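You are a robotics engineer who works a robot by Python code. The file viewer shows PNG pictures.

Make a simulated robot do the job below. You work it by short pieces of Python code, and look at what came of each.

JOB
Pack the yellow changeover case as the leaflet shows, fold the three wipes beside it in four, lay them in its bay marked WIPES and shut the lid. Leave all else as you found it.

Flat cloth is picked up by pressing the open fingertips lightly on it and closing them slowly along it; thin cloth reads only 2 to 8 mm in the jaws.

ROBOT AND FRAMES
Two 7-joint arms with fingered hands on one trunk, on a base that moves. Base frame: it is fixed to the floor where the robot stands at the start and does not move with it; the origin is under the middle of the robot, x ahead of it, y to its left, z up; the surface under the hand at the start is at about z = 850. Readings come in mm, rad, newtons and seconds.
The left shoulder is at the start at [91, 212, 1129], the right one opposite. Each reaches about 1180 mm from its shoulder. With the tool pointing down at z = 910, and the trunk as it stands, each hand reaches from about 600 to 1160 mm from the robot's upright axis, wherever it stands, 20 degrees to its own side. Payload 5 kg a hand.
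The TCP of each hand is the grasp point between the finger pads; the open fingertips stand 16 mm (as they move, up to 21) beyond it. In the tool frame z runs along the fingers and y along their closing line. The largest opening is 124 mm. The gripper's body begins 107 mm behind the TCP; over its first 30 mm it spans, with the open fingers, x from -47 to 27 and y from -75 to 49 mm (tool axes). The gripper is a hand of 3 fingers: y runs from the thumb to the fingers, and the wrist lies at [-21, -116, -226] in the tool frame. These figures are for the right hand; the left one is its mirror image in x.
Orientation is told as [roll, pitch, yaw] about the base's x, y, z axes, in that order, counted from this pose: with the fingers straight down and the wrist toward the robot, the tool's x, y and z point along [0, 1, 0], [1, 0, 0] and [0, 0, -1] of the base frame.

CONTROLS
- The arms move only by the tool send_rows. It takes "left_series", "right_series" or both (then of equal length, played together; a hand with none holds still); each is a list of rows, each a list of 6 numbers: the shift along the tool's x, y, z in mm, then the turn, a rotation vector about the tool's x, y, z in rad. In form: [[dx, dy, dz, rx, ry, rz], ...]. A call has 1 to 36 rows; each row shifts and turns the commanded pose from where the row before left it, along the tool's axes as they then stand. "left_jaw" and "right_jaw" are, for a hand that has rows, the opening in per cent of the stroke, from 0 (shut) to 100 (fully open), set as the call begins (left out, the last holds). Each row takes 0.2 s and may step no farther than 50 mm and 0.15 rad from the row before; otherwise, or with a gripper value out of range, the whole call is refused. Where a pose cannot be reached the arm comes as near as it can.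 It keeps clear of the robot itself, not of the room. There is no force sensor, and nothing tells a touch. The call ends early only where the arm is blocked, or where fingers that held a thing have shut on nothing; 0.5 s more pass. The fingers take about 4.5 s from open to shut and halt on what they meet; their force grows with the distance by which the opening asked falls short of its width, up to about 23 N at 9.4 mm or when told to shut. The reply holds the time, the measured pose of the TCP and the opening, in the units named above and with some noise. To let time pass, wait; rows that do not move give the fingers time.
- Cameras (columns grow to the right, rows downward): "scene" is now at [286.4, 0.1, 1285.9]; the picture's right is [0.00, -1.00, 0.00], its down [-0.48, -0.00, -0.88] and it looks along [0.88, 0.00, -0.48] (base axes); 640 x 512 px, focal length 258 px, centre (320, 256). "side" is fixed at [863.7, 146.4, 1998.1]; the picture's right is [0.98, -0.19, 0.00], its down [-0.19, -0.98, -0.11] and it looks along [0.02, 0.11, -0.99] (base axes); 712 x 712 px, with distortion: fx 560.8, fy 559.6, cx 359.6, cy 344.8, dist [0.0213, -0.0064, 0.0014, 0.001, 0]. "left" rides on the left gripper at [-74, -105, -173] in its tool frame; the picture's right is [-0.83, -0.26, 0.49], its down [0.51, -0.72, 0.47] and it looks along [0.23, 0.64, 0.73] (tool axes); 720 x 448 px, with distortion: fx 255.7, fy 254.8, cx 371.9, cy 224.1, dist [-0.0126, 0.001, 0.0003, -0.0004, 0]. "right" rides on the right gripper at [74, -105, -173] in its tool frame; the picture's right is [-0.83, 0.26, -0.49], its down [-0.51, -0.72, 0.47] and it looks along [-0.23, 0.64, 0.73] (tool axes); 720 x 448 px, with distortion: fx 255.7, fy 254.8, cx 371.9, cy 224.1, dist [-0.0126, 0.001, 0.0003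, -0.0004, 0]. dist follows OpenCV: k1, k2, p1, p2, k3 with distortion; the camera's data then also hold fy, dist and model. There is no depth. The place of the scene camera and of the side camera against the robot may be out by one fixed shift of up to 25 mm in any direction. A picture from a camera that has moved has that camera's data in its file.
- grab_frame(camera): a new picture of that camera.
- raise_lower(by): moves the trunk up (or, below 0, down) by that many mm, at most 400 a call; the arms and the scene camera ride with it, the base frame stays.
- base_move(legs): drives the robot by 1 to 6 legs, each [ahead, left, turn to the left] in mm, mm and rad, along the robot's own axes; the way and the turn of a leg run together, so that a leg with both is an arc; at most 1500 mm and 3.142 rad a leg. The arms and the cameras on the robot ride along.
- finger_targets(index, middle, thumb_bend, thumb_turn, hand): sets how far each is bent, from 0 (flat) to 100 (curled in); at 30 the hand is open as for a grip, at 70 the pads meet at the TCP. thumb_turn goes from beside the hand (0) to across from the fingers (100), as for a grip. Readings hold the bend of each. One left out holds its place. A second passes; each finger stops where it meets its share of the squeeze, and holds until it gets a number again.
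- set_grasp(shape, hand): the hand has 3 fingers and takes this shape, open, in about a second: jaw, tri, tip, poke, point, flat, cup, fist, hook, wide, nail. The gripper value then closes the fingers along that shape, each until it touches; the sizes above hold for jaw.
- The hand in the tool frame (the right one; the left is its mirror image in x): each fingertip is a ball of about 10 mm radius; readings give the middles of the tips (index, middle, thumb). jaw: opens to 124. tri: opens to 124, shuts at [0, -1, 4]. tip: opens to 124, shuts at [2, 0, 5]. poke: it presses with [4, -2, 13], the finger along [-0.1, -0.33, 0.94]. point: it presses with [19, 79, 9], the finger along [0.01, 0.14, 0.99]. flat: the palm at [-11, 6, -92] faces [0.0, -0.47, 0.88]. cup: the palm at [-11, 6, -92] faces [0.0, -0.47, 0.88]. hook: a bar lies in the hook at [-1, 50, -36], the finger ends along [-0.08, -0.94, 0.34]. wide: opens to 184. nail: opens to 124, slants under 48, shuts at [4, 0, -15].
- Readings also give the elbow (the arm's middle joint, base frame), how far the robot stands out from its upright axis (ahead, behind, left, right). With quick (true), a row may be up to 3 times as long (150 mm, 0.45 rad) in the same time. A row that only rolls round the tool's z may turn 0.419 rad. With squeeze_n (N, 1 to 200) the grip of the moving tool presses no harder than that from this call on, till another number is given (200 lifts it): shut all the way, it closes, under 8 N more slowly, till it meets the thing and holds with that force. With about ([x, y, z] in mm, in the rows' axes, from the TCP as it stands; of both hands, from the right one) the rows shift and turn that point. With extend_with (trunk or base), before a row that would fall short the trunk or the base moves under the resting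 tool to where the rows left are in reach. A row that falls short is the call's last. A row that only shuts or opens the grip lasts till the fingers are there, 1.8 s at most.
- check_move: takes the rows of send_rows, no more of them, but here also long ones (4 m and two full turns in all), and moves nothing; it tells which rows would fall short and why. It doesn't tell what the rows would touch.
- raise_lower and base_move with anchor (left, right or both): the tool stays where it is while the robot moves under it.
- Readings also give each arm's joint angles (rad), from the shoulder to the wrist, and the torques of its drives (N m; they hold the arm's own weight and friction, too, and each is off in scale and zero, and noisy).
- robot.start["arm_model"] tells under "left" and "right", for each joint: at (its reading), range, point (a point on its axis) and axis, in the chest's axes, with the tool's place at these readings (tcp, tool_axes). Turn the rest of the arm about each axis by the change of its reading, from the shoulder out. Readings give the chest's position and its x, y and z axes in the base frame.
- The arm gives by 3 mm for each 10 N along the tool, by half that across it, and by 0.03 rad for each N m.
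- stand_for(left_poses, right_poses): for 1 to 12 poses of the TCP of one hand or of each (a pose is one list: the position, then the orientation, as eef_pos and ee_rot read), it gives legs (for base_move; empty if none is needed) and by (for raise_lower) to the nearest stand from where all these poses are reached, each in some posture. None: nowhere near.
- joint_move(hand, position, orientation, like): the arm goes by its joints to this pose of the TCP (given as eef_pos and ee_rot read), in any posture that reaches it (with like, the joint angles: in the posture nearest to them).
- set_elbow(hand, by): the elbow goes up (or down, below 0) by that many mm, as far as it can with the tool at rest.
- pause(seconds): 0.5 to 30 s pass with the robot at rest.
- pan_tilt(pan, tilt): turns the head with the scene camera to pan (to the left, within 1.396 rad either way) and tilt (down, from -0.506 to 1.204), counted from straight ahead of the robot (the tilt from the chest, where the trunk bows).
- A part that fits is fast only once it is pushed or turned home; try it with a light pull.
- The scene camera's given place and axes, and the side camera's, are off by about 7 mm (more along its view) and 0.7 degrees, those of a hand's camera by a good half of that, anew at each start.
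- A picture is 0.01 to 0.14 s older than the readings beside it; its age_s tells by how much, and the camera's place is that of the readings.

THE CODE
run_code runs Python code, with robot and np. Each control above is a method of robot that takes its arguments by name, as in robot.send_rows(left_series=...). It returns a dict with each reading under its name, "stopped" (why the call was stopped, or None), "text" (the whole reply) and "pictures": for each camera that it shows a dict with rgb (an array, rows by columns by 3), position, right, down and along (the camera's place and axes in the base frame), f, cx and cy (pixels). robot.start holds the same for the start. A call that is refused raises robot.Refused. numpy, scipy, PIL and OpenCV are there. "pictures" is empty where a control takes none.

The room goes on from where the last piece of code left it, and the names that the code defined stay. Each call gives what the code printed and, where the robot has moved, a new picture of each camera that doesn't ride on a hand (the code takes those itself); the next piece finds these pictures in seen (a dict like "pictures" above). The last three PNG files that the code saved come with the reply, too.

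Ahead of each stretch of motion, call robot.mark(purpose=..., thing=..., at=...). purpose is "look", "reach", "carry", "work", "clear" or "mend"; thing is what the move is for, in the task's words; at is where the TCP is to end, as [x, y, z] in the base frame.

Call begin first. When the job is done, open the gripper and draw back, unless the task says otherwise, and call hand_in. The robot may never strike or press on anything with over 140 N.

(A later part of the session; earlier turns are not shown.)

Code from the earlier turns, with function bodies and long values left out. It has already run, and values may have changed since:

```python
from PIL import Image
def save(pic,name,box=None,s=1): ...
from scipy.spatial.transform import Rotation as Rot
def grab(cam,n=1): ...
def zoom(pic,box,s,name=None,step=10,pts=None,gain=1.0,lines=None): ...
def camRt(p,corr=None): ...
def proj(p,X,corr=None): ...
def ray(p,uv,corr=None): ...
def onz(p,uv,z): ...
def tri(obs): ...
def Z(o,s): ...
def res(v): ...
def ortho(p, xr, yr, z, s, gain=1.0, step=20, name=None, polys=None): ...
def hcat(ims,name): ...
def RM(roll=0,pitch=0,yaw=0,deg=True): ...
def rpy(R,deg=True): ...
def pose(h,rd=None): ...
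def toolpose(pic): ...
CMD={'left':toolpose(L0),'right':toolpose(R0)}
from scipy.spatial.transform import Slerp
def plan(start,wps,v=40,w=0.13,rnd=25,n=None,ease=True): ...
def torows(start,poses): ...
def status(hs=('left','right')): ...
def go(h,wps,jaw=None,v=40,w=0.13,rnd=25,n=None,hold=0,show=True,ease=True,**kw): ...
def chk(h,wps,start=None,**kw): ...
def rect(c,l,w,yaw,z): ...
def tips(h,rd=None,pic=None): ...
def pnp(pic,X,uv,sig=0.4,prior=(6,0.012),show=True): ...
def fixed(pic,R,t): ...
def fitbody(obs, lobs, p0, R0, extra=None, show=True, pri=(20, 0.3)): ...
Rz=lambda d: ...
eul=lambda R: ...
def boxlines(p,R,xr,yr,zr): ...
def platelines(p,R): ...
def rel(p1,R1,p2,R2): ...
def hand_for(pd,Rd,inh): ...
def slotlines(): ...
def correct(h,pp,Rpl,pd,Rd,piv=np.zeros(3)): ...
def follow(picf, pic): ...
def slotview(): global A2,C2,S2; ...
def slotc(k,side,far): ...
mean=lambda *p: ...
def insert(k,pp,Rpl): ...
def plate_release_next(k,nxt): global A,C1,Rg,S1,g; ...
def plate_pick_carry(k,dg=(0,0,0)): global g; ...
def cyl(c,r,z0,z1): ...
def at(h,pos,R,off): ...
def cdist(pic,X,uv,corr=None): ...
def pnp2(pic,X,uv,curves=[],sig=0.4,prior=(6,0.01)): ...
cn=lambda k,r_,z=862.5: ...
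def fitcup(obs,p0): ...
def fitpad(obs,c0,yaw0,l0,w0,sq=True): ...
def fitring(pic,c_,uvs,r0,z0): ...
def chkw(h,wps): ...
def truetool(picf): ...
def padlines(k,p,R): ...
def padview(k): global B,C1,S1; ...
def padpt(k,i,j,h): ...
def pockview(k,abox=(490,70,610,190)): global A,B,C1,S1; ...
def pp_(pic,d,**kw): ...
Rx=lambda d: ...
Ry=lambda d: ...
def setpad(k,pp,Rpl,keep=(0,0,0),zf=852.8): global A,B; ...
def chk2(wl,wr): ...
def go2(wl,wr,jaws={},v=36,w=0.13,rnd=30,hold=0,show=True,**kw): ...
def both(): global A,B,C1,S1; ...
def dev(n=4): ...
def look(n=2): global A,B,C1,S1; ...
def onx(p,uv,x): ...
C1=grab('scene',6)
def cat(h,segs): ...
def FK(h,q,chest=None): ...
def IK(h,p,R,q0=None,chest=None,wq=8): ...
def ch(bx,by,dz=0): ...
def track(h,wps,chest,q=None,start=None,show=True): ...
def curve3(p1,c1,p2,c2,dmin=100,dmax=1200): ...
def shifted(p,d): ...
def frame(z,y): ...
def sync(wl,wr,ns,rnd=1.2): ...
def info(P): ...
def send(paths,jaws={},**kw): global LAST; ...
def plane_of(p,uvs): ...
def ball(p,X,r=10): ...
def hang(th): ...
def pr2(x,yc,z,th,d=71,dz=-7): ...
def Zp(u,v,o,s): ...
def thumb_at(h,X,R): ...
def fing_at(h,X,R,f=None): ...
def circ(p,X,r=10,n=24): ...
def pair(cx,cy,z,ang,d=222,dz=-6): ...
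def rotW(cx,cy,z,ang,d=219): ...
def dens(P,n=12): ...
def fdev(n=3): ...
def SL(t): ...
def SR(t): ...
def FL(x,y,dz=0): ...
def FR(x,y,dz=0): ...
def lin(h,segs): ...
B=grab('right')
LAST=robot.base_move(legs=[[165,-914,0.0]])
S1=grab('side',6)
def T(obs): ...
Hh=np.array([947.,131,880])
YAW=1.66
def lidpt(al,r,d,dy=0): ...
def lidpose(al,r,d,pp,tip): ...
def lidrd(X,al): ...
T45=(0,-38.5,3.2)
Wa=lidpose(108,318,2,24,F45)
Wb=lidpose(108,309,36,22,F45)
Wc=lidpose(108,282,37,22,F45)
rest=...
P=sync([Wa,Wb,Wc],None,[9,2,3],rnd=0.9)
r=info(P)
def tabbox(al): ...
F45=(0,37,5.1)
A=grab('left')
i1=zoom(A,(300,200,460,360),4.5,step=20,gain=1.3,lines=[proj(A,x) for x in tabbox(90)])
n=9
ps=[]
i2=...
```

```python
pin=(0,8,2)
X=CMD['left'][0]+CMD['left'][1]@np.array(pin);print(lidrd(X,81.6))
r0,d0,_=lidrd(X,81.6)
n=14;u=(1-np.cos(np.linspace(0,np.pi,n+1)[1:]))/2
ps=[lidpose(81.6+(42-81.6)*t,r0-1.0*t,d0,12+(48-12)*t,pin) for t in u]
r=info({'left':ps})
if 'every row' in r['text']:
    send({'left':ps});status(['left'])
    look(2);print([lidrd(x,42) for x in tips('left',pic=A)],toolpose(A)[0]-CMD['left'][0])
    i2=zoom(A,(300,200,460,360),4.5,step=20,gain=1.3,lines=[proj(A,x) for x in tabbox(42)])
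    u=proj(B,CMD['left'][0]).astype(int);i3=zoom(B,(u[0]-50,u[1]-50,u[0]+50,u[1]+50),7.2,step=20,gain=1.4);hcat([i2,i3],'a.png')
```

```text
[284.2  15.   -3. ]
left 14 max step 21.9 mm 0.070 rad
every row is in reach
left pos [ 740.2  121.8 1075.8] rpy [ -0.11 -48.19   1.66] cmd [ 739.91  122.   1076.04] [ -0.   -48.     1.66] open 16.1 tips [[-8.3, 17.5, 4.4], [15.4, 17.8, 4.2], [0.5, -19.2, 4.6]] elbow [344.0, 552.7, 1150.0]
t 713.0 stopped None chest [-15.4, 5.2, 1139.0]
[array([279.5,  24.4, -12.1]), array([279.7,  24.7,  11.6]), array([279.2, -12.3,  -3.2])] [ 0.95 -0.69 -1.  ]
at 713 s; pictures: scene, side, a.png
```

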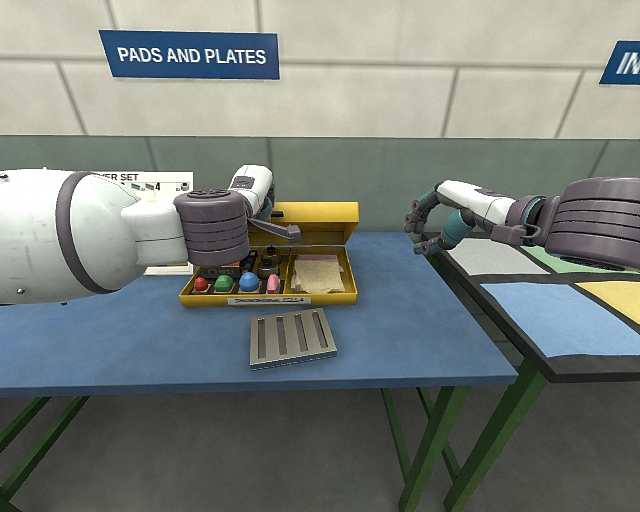

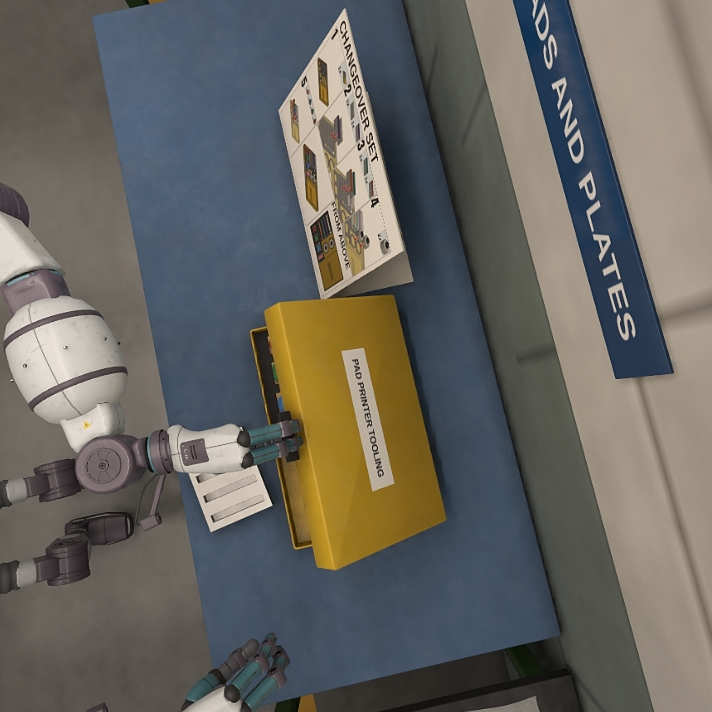

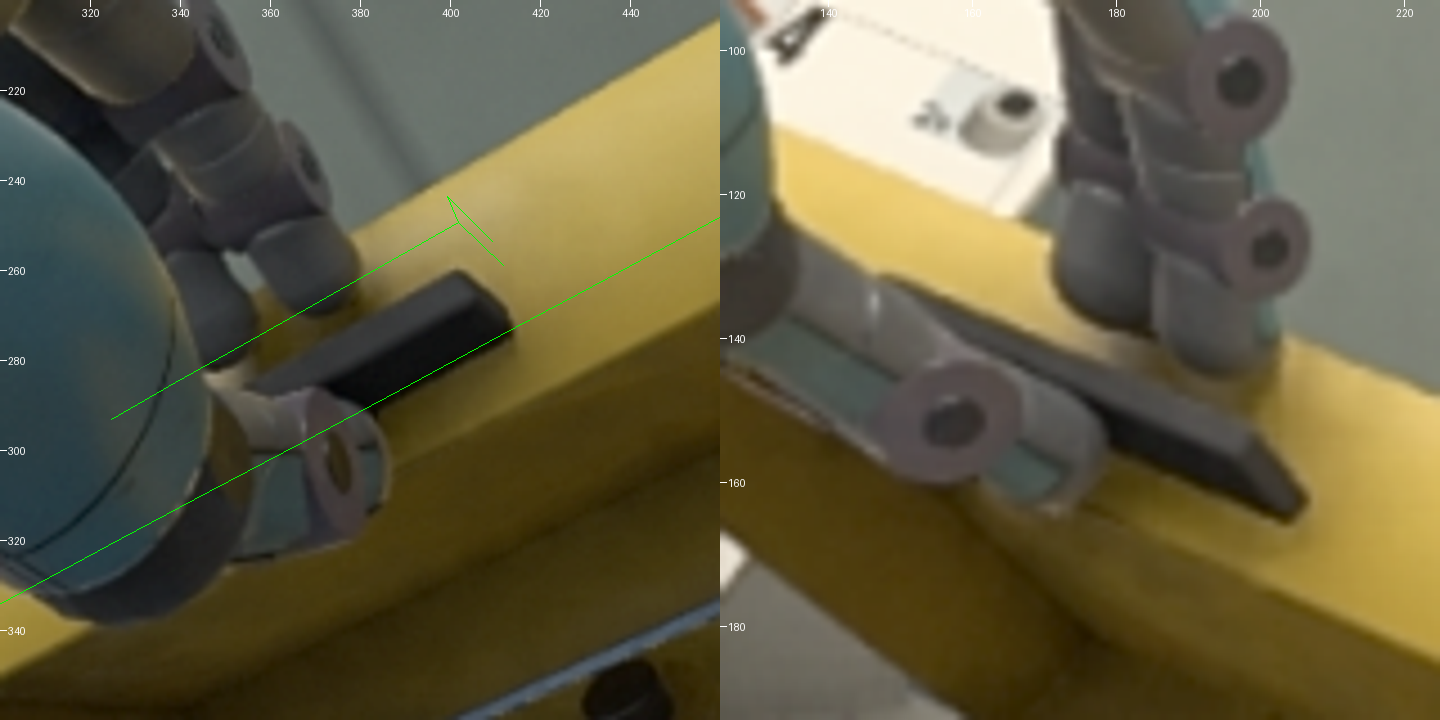

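```python
n=9;ps=[]
for i in range(1,n+1):
    t=i/n;yt=-19.2-(39.3-19.2)*min(1,(i*0.2)/1.5)
    ps.append(lidpose(39-4*t,279.5,2.6,48+8*min(1,t*2),(0,yt,4.6-1.4*t)))
T45=(0,-39.3,3.2)
u=np.array([.05,.13,.24,.36,.48,.6,.71,.8,.88,.94,.98,1.])
ps2=[lidpose(35-32*t,279.5,2.6,56-4*t,T45) for t in u]
r=info({'left':ps+ps2})
if 'every row' in r['text']:
    send({'left':ps+ps2},{'left':46});status(['left'])
    look(2);print([lidrd(x,3) for x in tips('left',pic=A)],toolpose(A)[0]-CMD['left'][0])
    i2=zoom(A,(300,200,460,360),4.5,step=20,gain=1.3,lines=[proj(A,x) for x in tabbox(3)])
    u=proj(B,CMD['left'][0]).astype(int);i3=zoom(B,(max(0,u[0]-70),u[1]-60,max(0,u[0]-70)+140,u[1]+80),5.1,step=20,gain=1.4);hcat([i2,i3],'a.png')
    hcat([Image.fromarray(A['rgb']),Image.fromarray(B['rgb'])],'b.png')
```

```text
left 21 max step 18.8 mm 0.031 rad
every row is in reach
left pos [690.3 120.3 929.4] rpy [ -0.4  -52.31   1.78] cmd [689.89 120.55 930.16] [ -0.   -52.     1.66] open 57.2 tips [[-8.6, 37.8, 5.2], [15.5, 38.2, 4.7], [0.0, -38.6, 2.7]] elbow [337.0, 555.9, 1071.1]
t 717.5 stopped None chest [-15.2, 5.2, 1139.0]
[array([232.8,  63.2, -12.2]), array([232.9,  63.7,  11.9]), array([278.3,   1.7,  -3.5])] [ 0.93 -0.51 -1.67]
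at 718 s; pictures: scene, side, a.png, b.png
```

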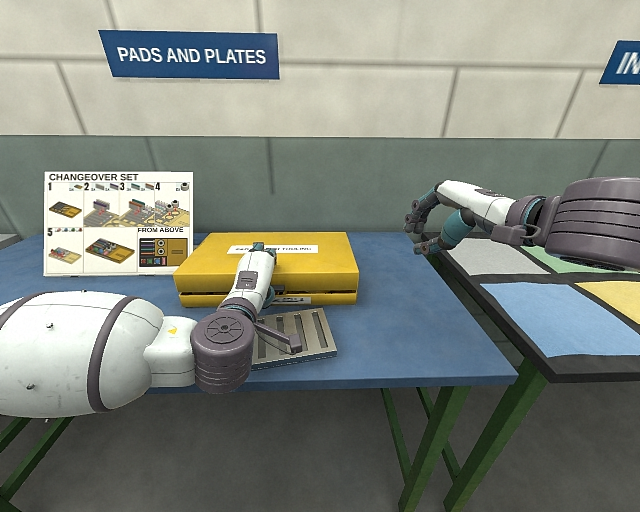

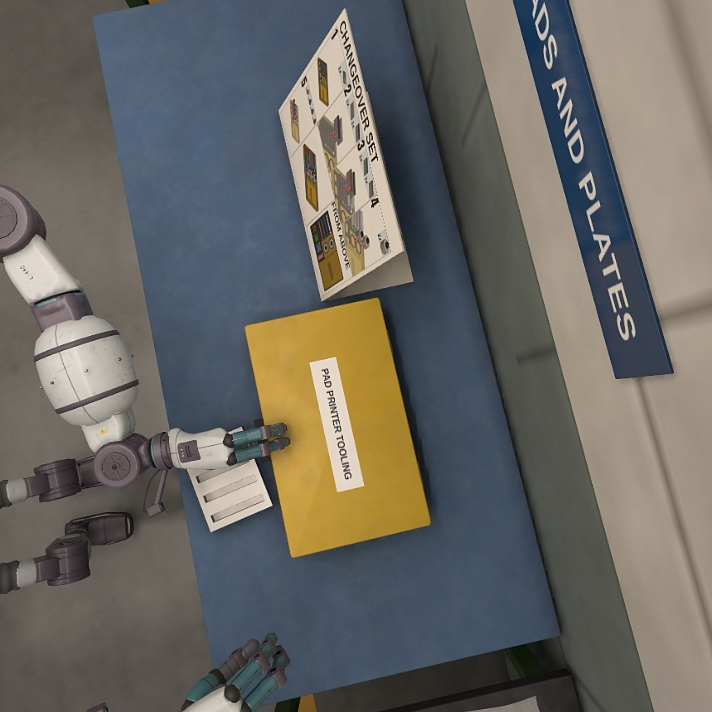

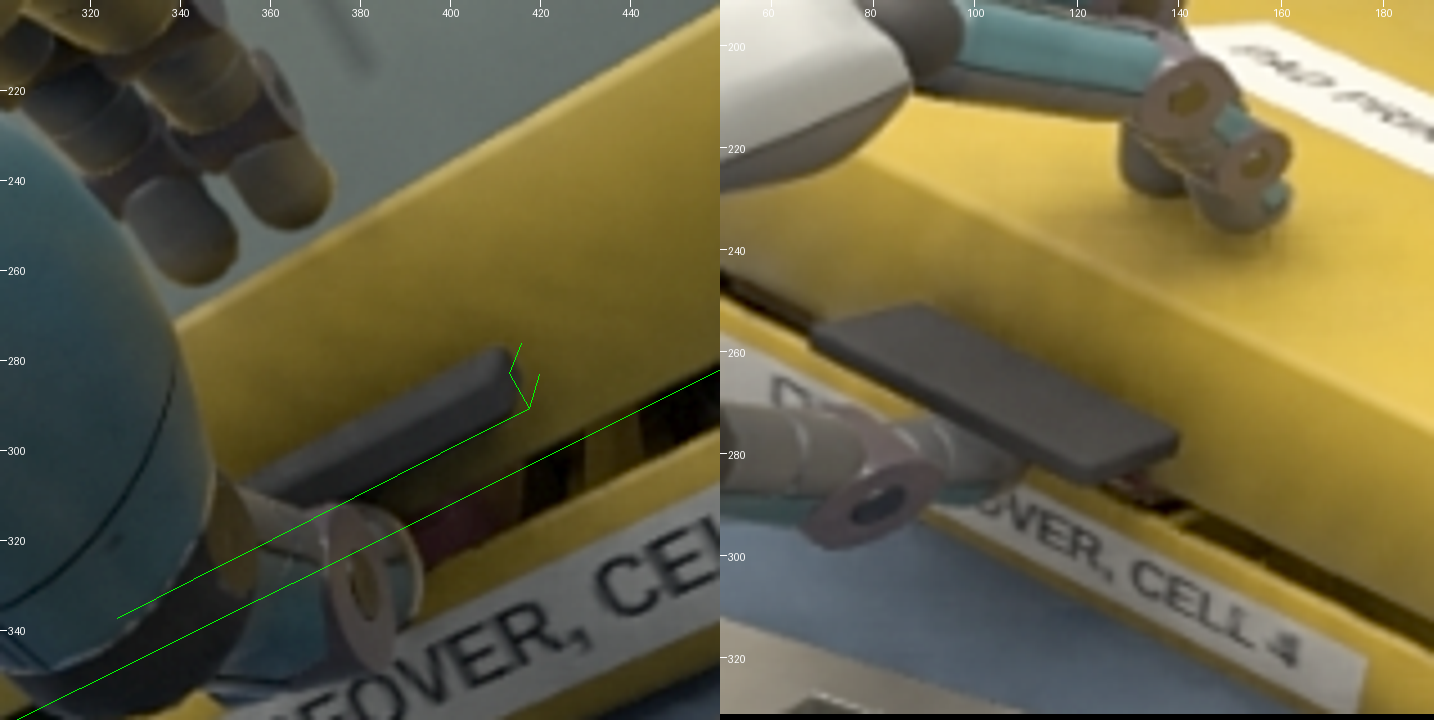

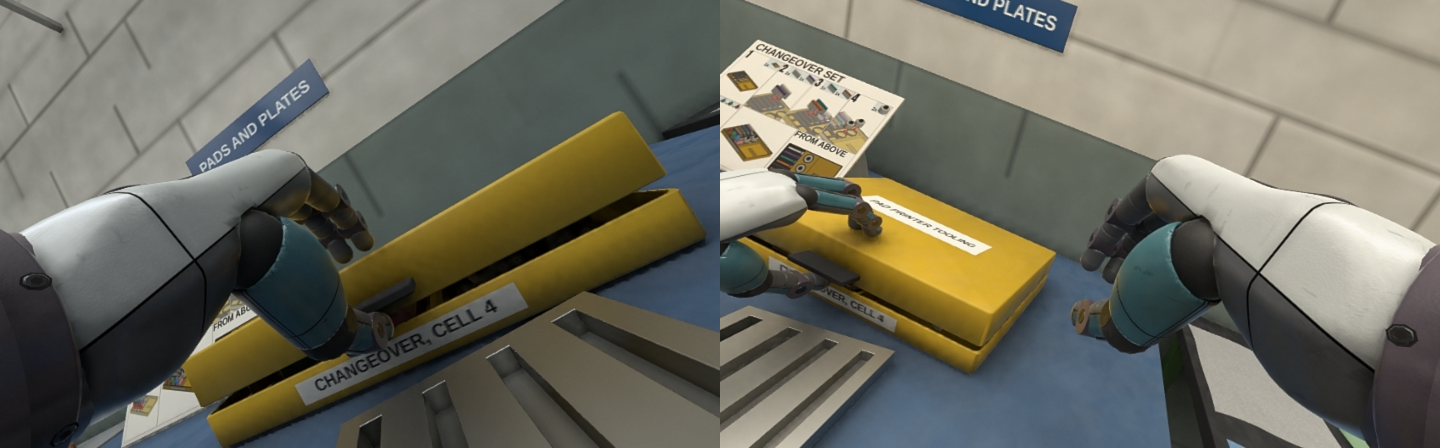

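```python
for a in (3,2,1,0,-0.7,-1.3):
    p,R=lidpose(a,279.5,2.6,52,T45)
    print(a,np.round(p,1), np.round(p+R@np.array(T45),1))
print(CMD['left'][0])
```

```text
3 [689.9 120.5 930.2] [668.2 119.9 897.2]
2 [689.6 120.5 925.3] [668.  119.9 892.4]
1 [689.5 120.5 920.4] [667.8 119.9 887.5]
0 [689.4 120.5 915.5] [667.7 119.9 882.6]
-0.7 [689.4 120.5 912.1] [667.7 119.9 879.2]
-1.3 [689.4 120.5 909.2] [667.7 119.9 876.3]
[689.89 120.55 930.16]
at 718 s; pictures: none, as the robot has not moved
```

```python
P=[lidpose(a,279.5,2.6,52,T45) for a in (2,1,0,-0.7,-1.3)]
robot.mark(purpose='work',thing='lid of the case',at=[float(x) for x in P[-1][0]])
send({'left':P})
status(('left',))
look(3)
print(dev())
Image.fromarray(A['rgb'].astype('uint8')).save('a.png'); Image.fromarray(B['rgb'].astype('uint8')).save('b.png')
```

```text
left pos [688.6 120.2 914.1] rpy [ -0.34 -52.71   1.78] cmd [689.38 120.53 909.2 ] [ -0.   -52.     1.66] open 59.0 tips [[-8.9, 40.5, 5.5], [15.8, 40.7, 5.5], [0.0, -38.6, 2.7]] elbow [336.1, 554.0, 1059.0]
t 719.0 stopped None chest [-16.5, 4.8, 1139.1]
{'left': array([-0.34, -0.68,  4.28]), 'right': array([-1.01, -0.46,  0.36])}
at 719 s; pictures: scene, side, a.png, b.png
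```

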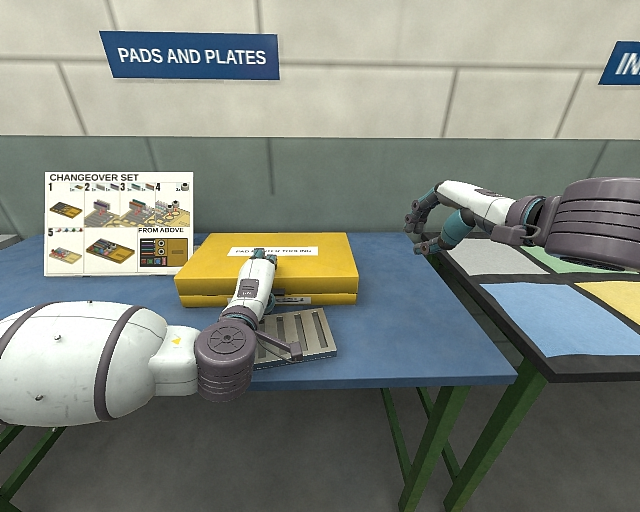

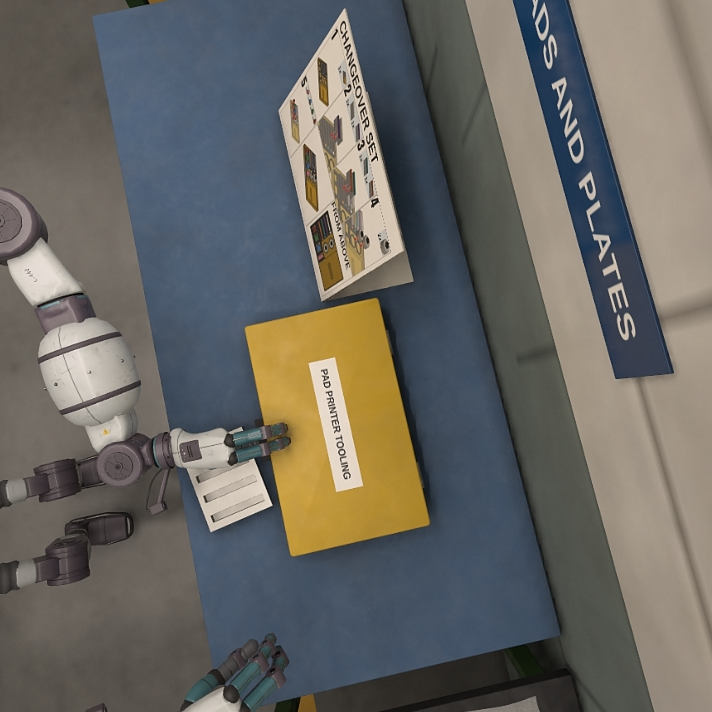

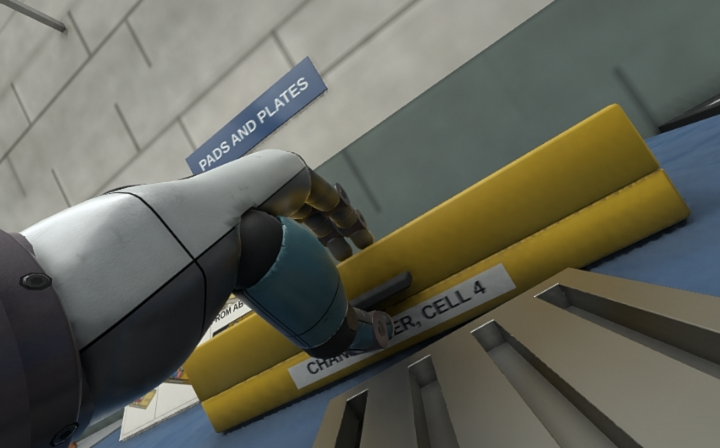

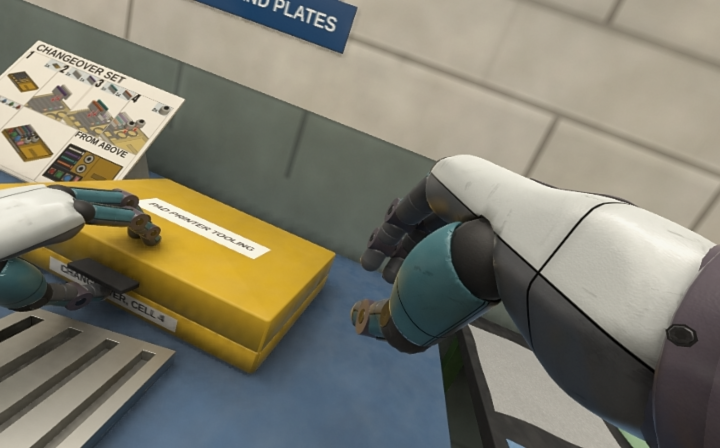

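```python
import cv2
def crop(pic,box,s,name,g=1.3):
    im=np.clip(pic['rgb'][box[1]:box[3],box[0]:box[2]].astype(float)*g,0,255).astype('uint8')
    Image.fromarray(cv2.resize(im,None,fx=s,fy=s,interpolation=cv2.INTER_CUBIC)).save(name)
crop(A,(320,90,720,380),3,'a.png')
crop(B,(0,170,360,400),3,'b.png')
p0,R0=CMD['left']
wl=[(p0+np.array([-4,0,7]),R0),(p0+np.array([-45,0,10]),R0),(np.array([610,170,985]),RM(0,-48,0)),(np.array([600,240,1060]),RM(-10,-38,-6))]
P=sync(wl,None,[1,2,3,3],0.6)
for p,R in P['left']: print(np.round(p,1), np.round(p+R@np.array(T45),1))
r=info(P); print(r['text'][:400])
```

```text
[687.8 120.5 911.8] [666.1 119.9 878.9]
[679.4 120.5 916.3] [657.7 119.9 883.3]
[660.8 120.6 918. ] [639.1 119.9 885.1]
[644.1 123.8 923.4] [622.3 123.2 890.6]
[632.3 137.8 942.2] [609.9 137.4 909.8]
[622.  152.7 962. ] [598.9 152.5 930. ]
[611.9 169.  983.1] [588.  169.  951.8]
[ 607.3  188.7 1005. ] [582.  189.2 974.8]
[ 604.2  210.8 1028.7] [ 577.2  212.1 1000.1]
[ 601.3  231.1 1050.5] [ 572.9  233.2 1023.2]
[ 600.  240. 1060.] [ 571.1  242.5 1033.3]
left 11 max step 32.6 mm 0.098 rad
every row is in reach
every row is in reach
left fingertips at the last pose, as now bent (base frame): [[633.0, 227.0, 1082.0], [639.0, 251.0, 1079.0], [572.0, 242.0, 1033.0]]
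at 719 s; pictures: scene, side, a.png, b.png
```

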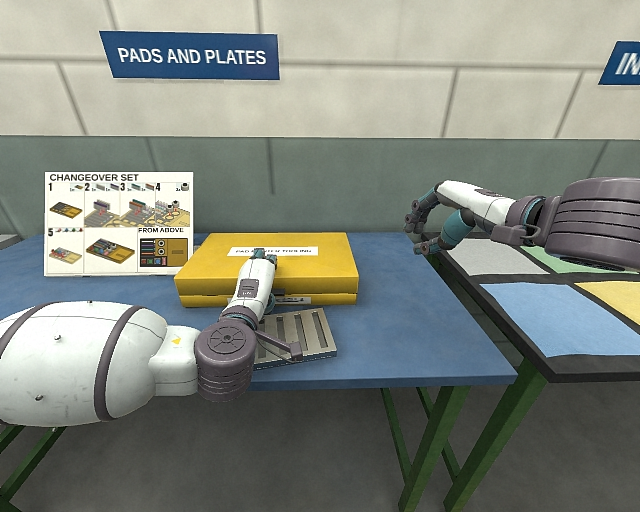

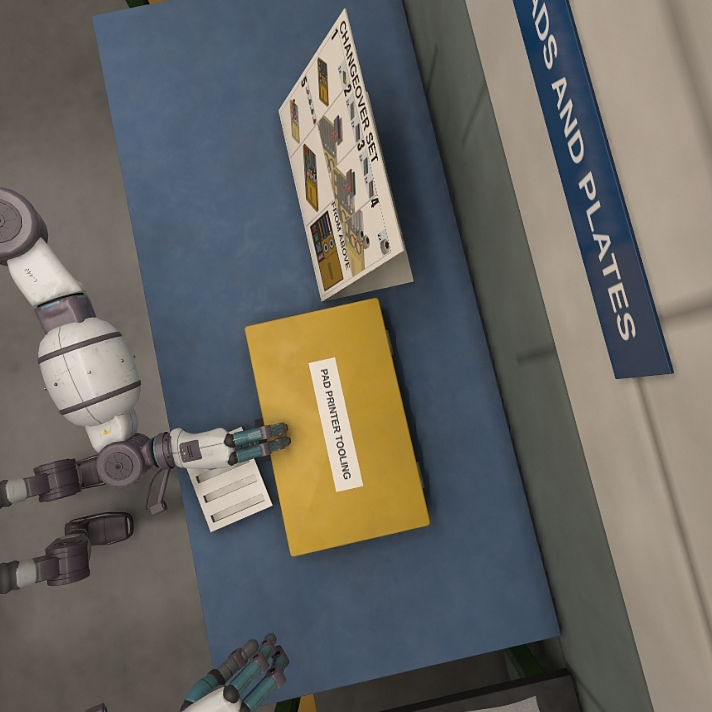

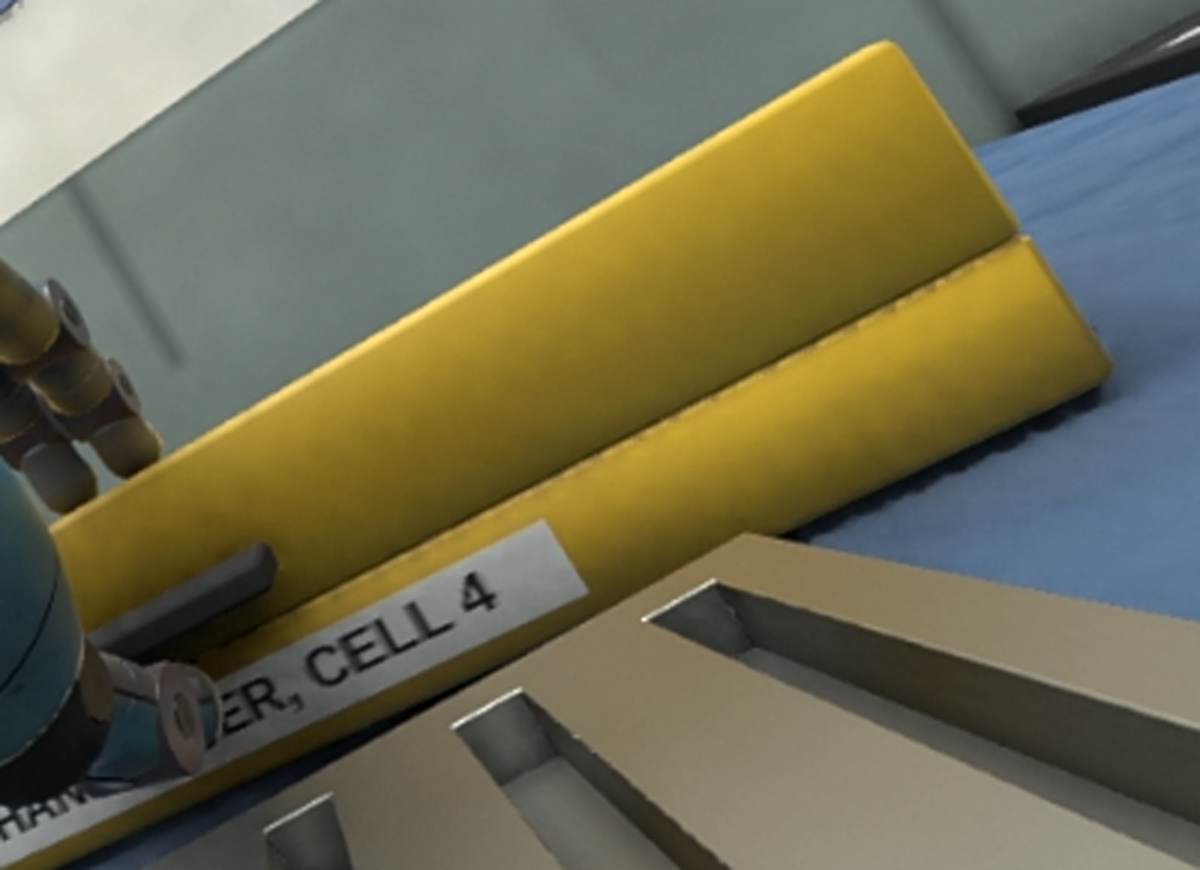

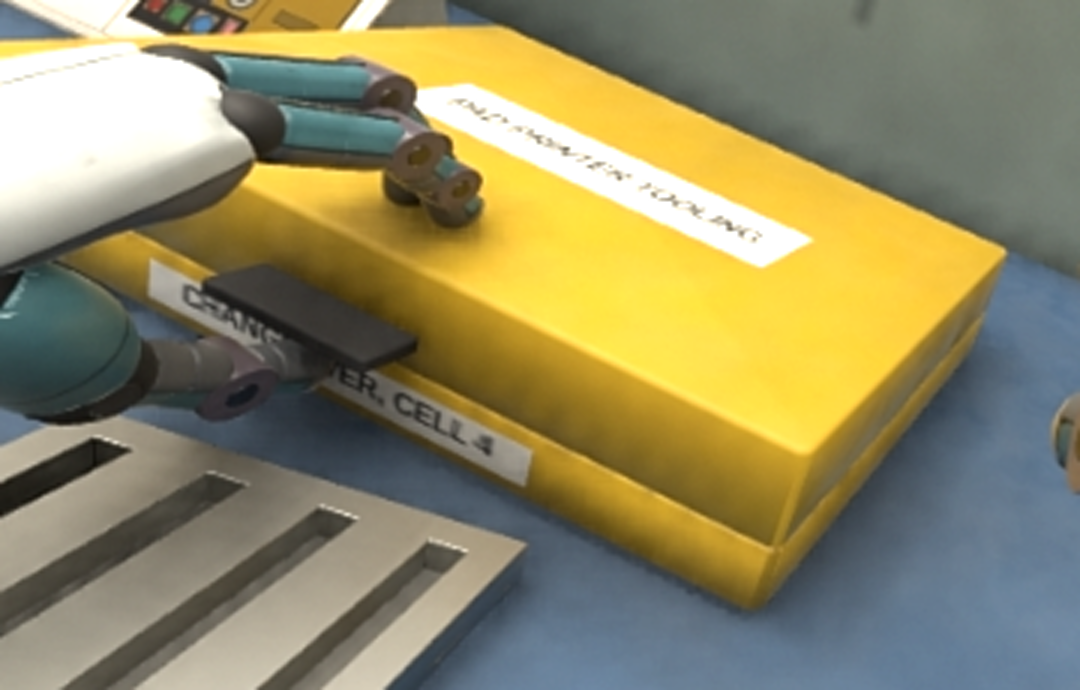

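```python
p0,R0=CMD['left']
first=[(p0+np.array(d,float),R0) for d in ([-2,0,5],[-13,0,7],[-29,0,12],[-42,2,26])]
keep=CMD['left']; CMD['left']=first[-1]
pe=np.array([600,230,1060.]); Re=RM(-10,-38,-6)
sl=Slerp([0,1],Rot.from_matrix([R0,Re]))
CMD['left']=keep
us=[0.14,0.32,0.52,0.71,0.86,0.96,1.0]
rest=[]
for u in us:
    q=first[-1][0]+(pe-first[-1][0])*np.array([1-(1-u)**1.6,u**1.25,u])
    rest.append((q,sl([u]).as_matrix()[0]))
P={'left':first+rest,'right':[CMD['right']]}
r=info({'left':P['left']})
assert 'every row' in r['text']
robot.mark(purpose='clear',thing='lid of the case',at=[float(x) for x in pe])
send(P,{'left':100,'right':100})
status()
look(3)
crop(C1,(150,210,400,380),4,'a.png',1.1)
Image.fromarray(A['rgb'].astype('uint8')).save('b.png'); Image.fromarray(B['rgb'].astype('uint8')).save('c.png')
```

```text
left 11 max step 34.8 mm 0.075 rad
every row is in reach
left pos [ 600.3  230.3 1059.6] rpy [-10.2  -38.1   -6.02] cmd [ 600.  230. 1060.] [-10. -38.  -6.] open 115.7 tips [[-7.1, 69.3, 4.9], [16.3, 71.0, 5.3], [0.4, -71.1, 1.8]] elbow [131.2, 679.0, 1144.9]
right pos [ 639.9 -190.4 1059.9] rpy [ 15.13 -35.01   7.79] cmd [ 640. -190. 1060.] [ 15. -35.   8.] open 117.7 tips [[9.0, 70.3, 5.0], [-15.7, 71.7, 4.6], [-0.1, -71.5, 1.8]] elbow [171.8, -653.9, 1159.8]
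t 721.6 stopped None chest [-15.1, 4.9, 1138.0]
at 730 s; pictures: scene, side, a.png, b.png, c.png
```

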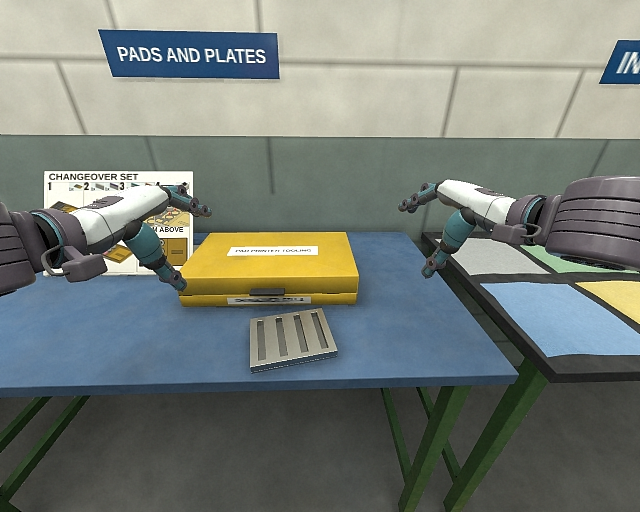

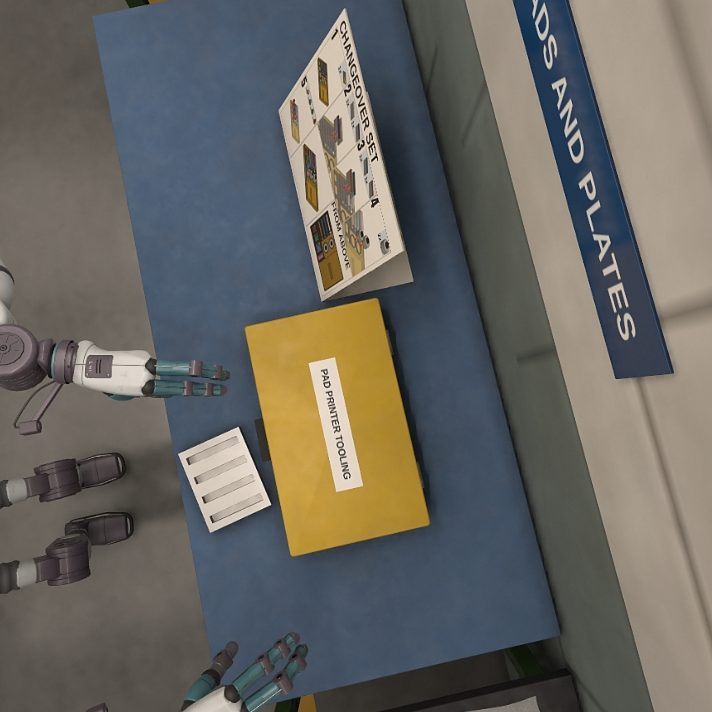

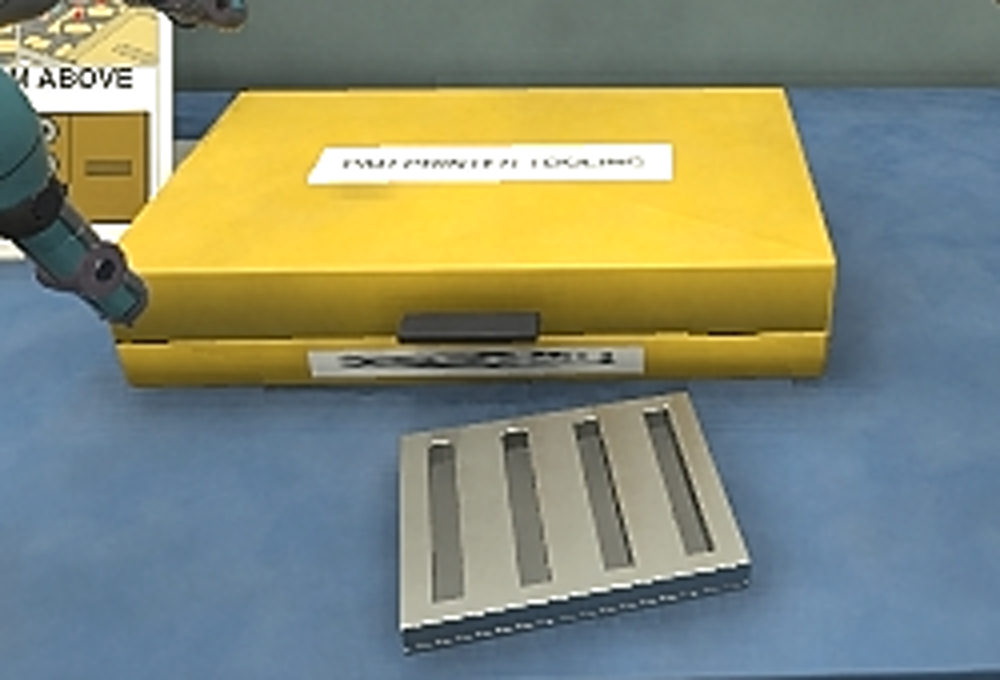

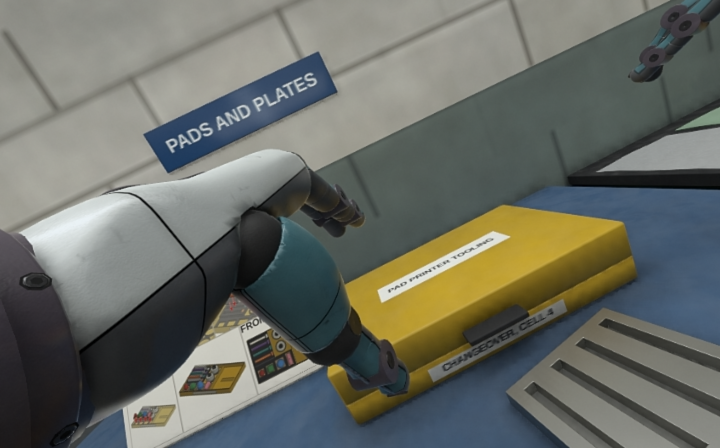

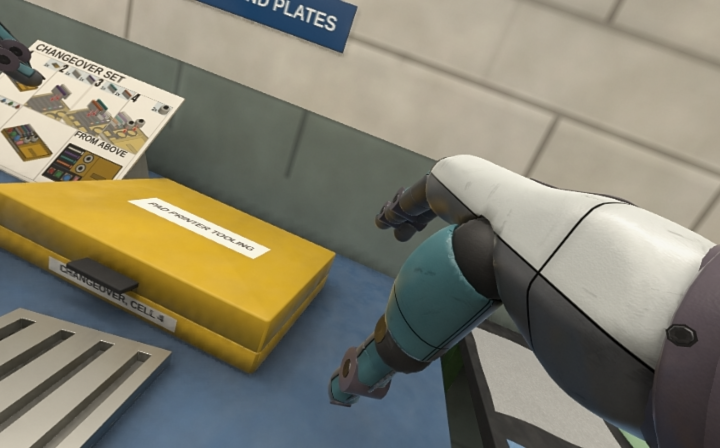

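```python
s0=robot.start['pictures']['side']['rgb'].astype('uint8'); s1=S1['rgb'].astype('uint8')
Image.fromarray(np.hstack([s0,s1])).save('a.png')
box=(150,380,330,580)
bl=(0.5*s0.astype(float)+0.5*s1).astype('uint8')
Image.fromarray(np.hstack([cv2.resize(x[box[1]:box[3],box[0]:box[2]],None,fx=3,fy=3,interpolation=cv2.INTER_CUBIC) for x in (s0,s1,bl)])).save('b.png')
Image.fromarray(np.hstack([robot.start['pictures']['scene']['rgb'].astype('uint8'),C1['rgb'].astype('uint8')])).save('c.png')
```

```text
at 730 s; pictures: a.png, b.png, c.png
```

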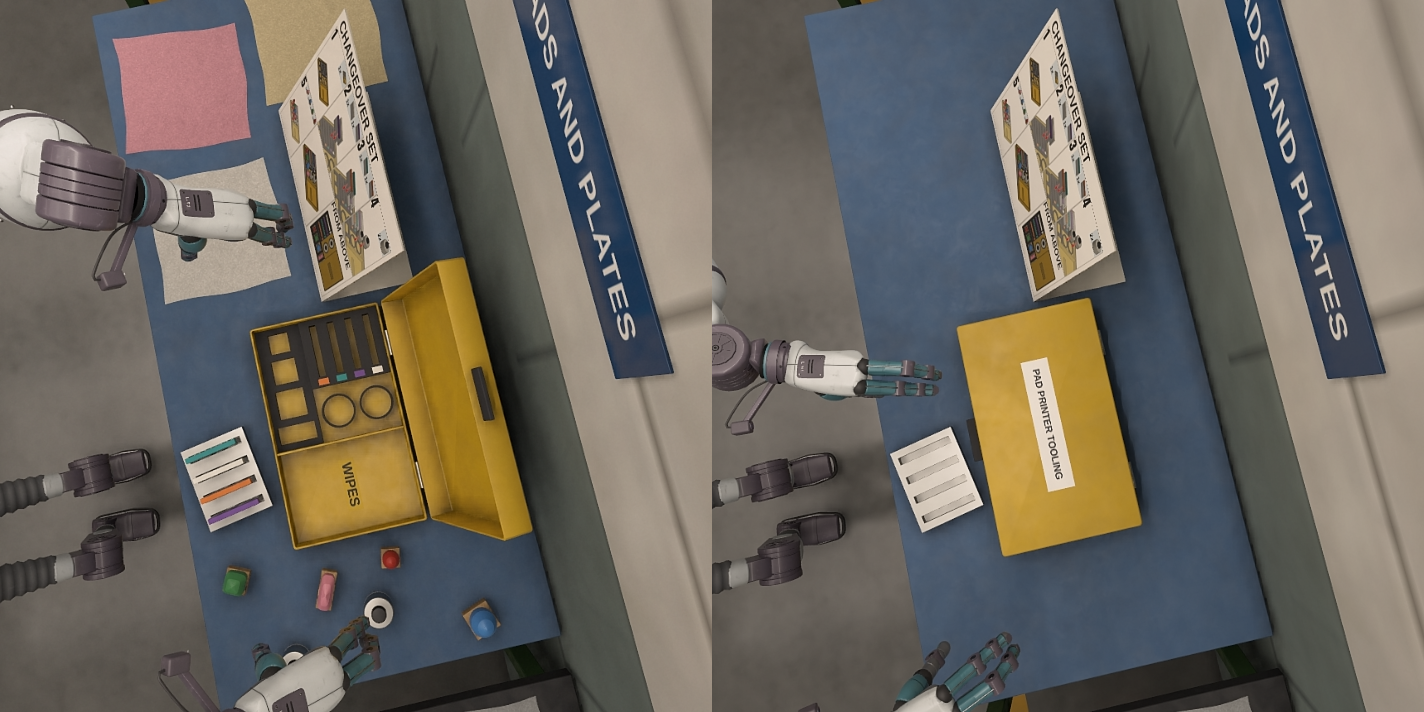

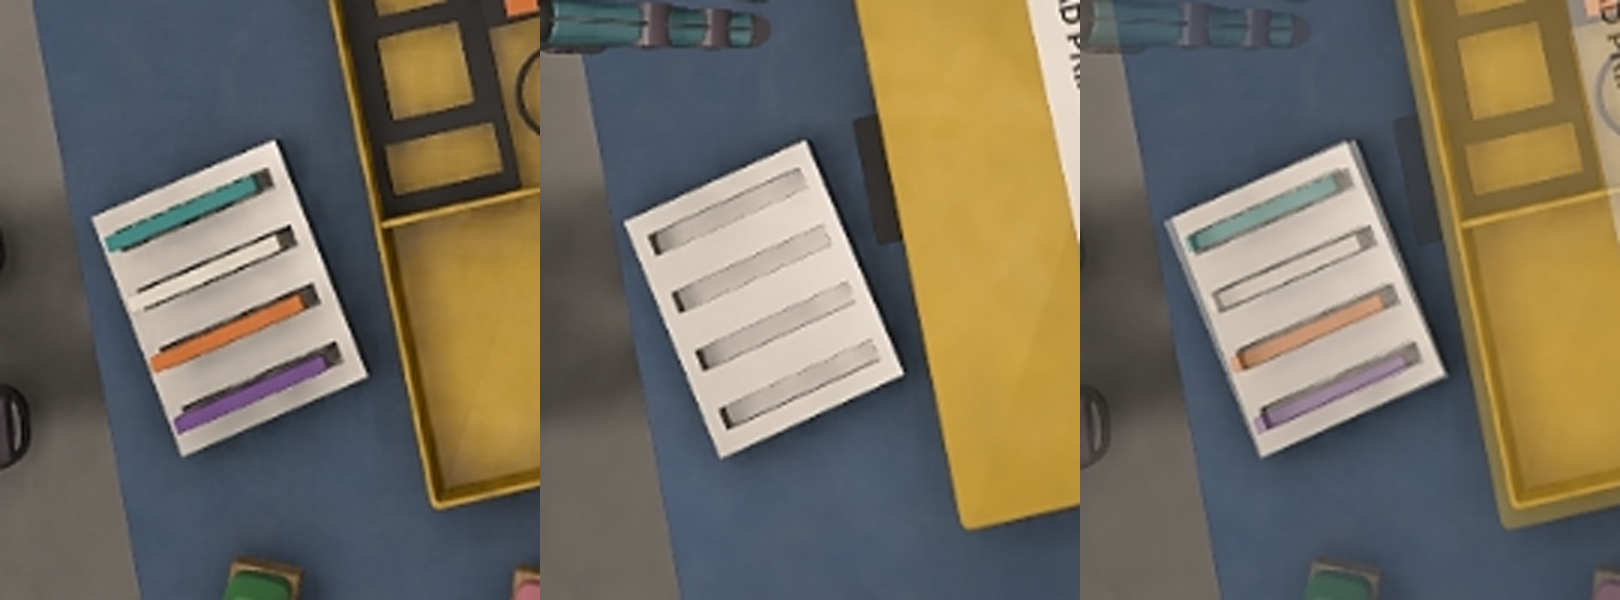

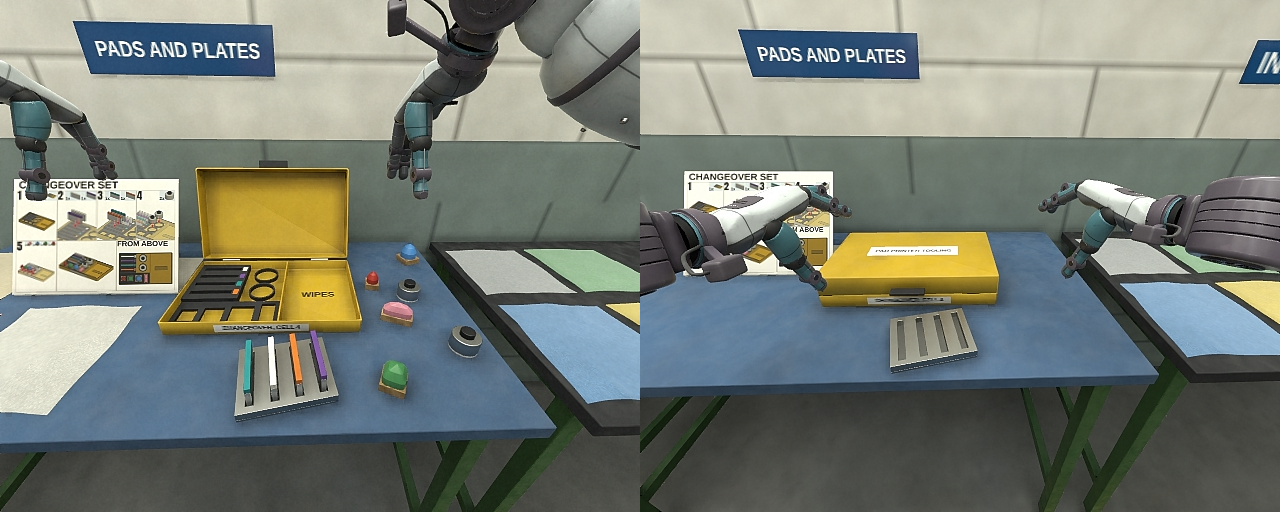

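Request:
hand_in()

```text
Handed in.
```

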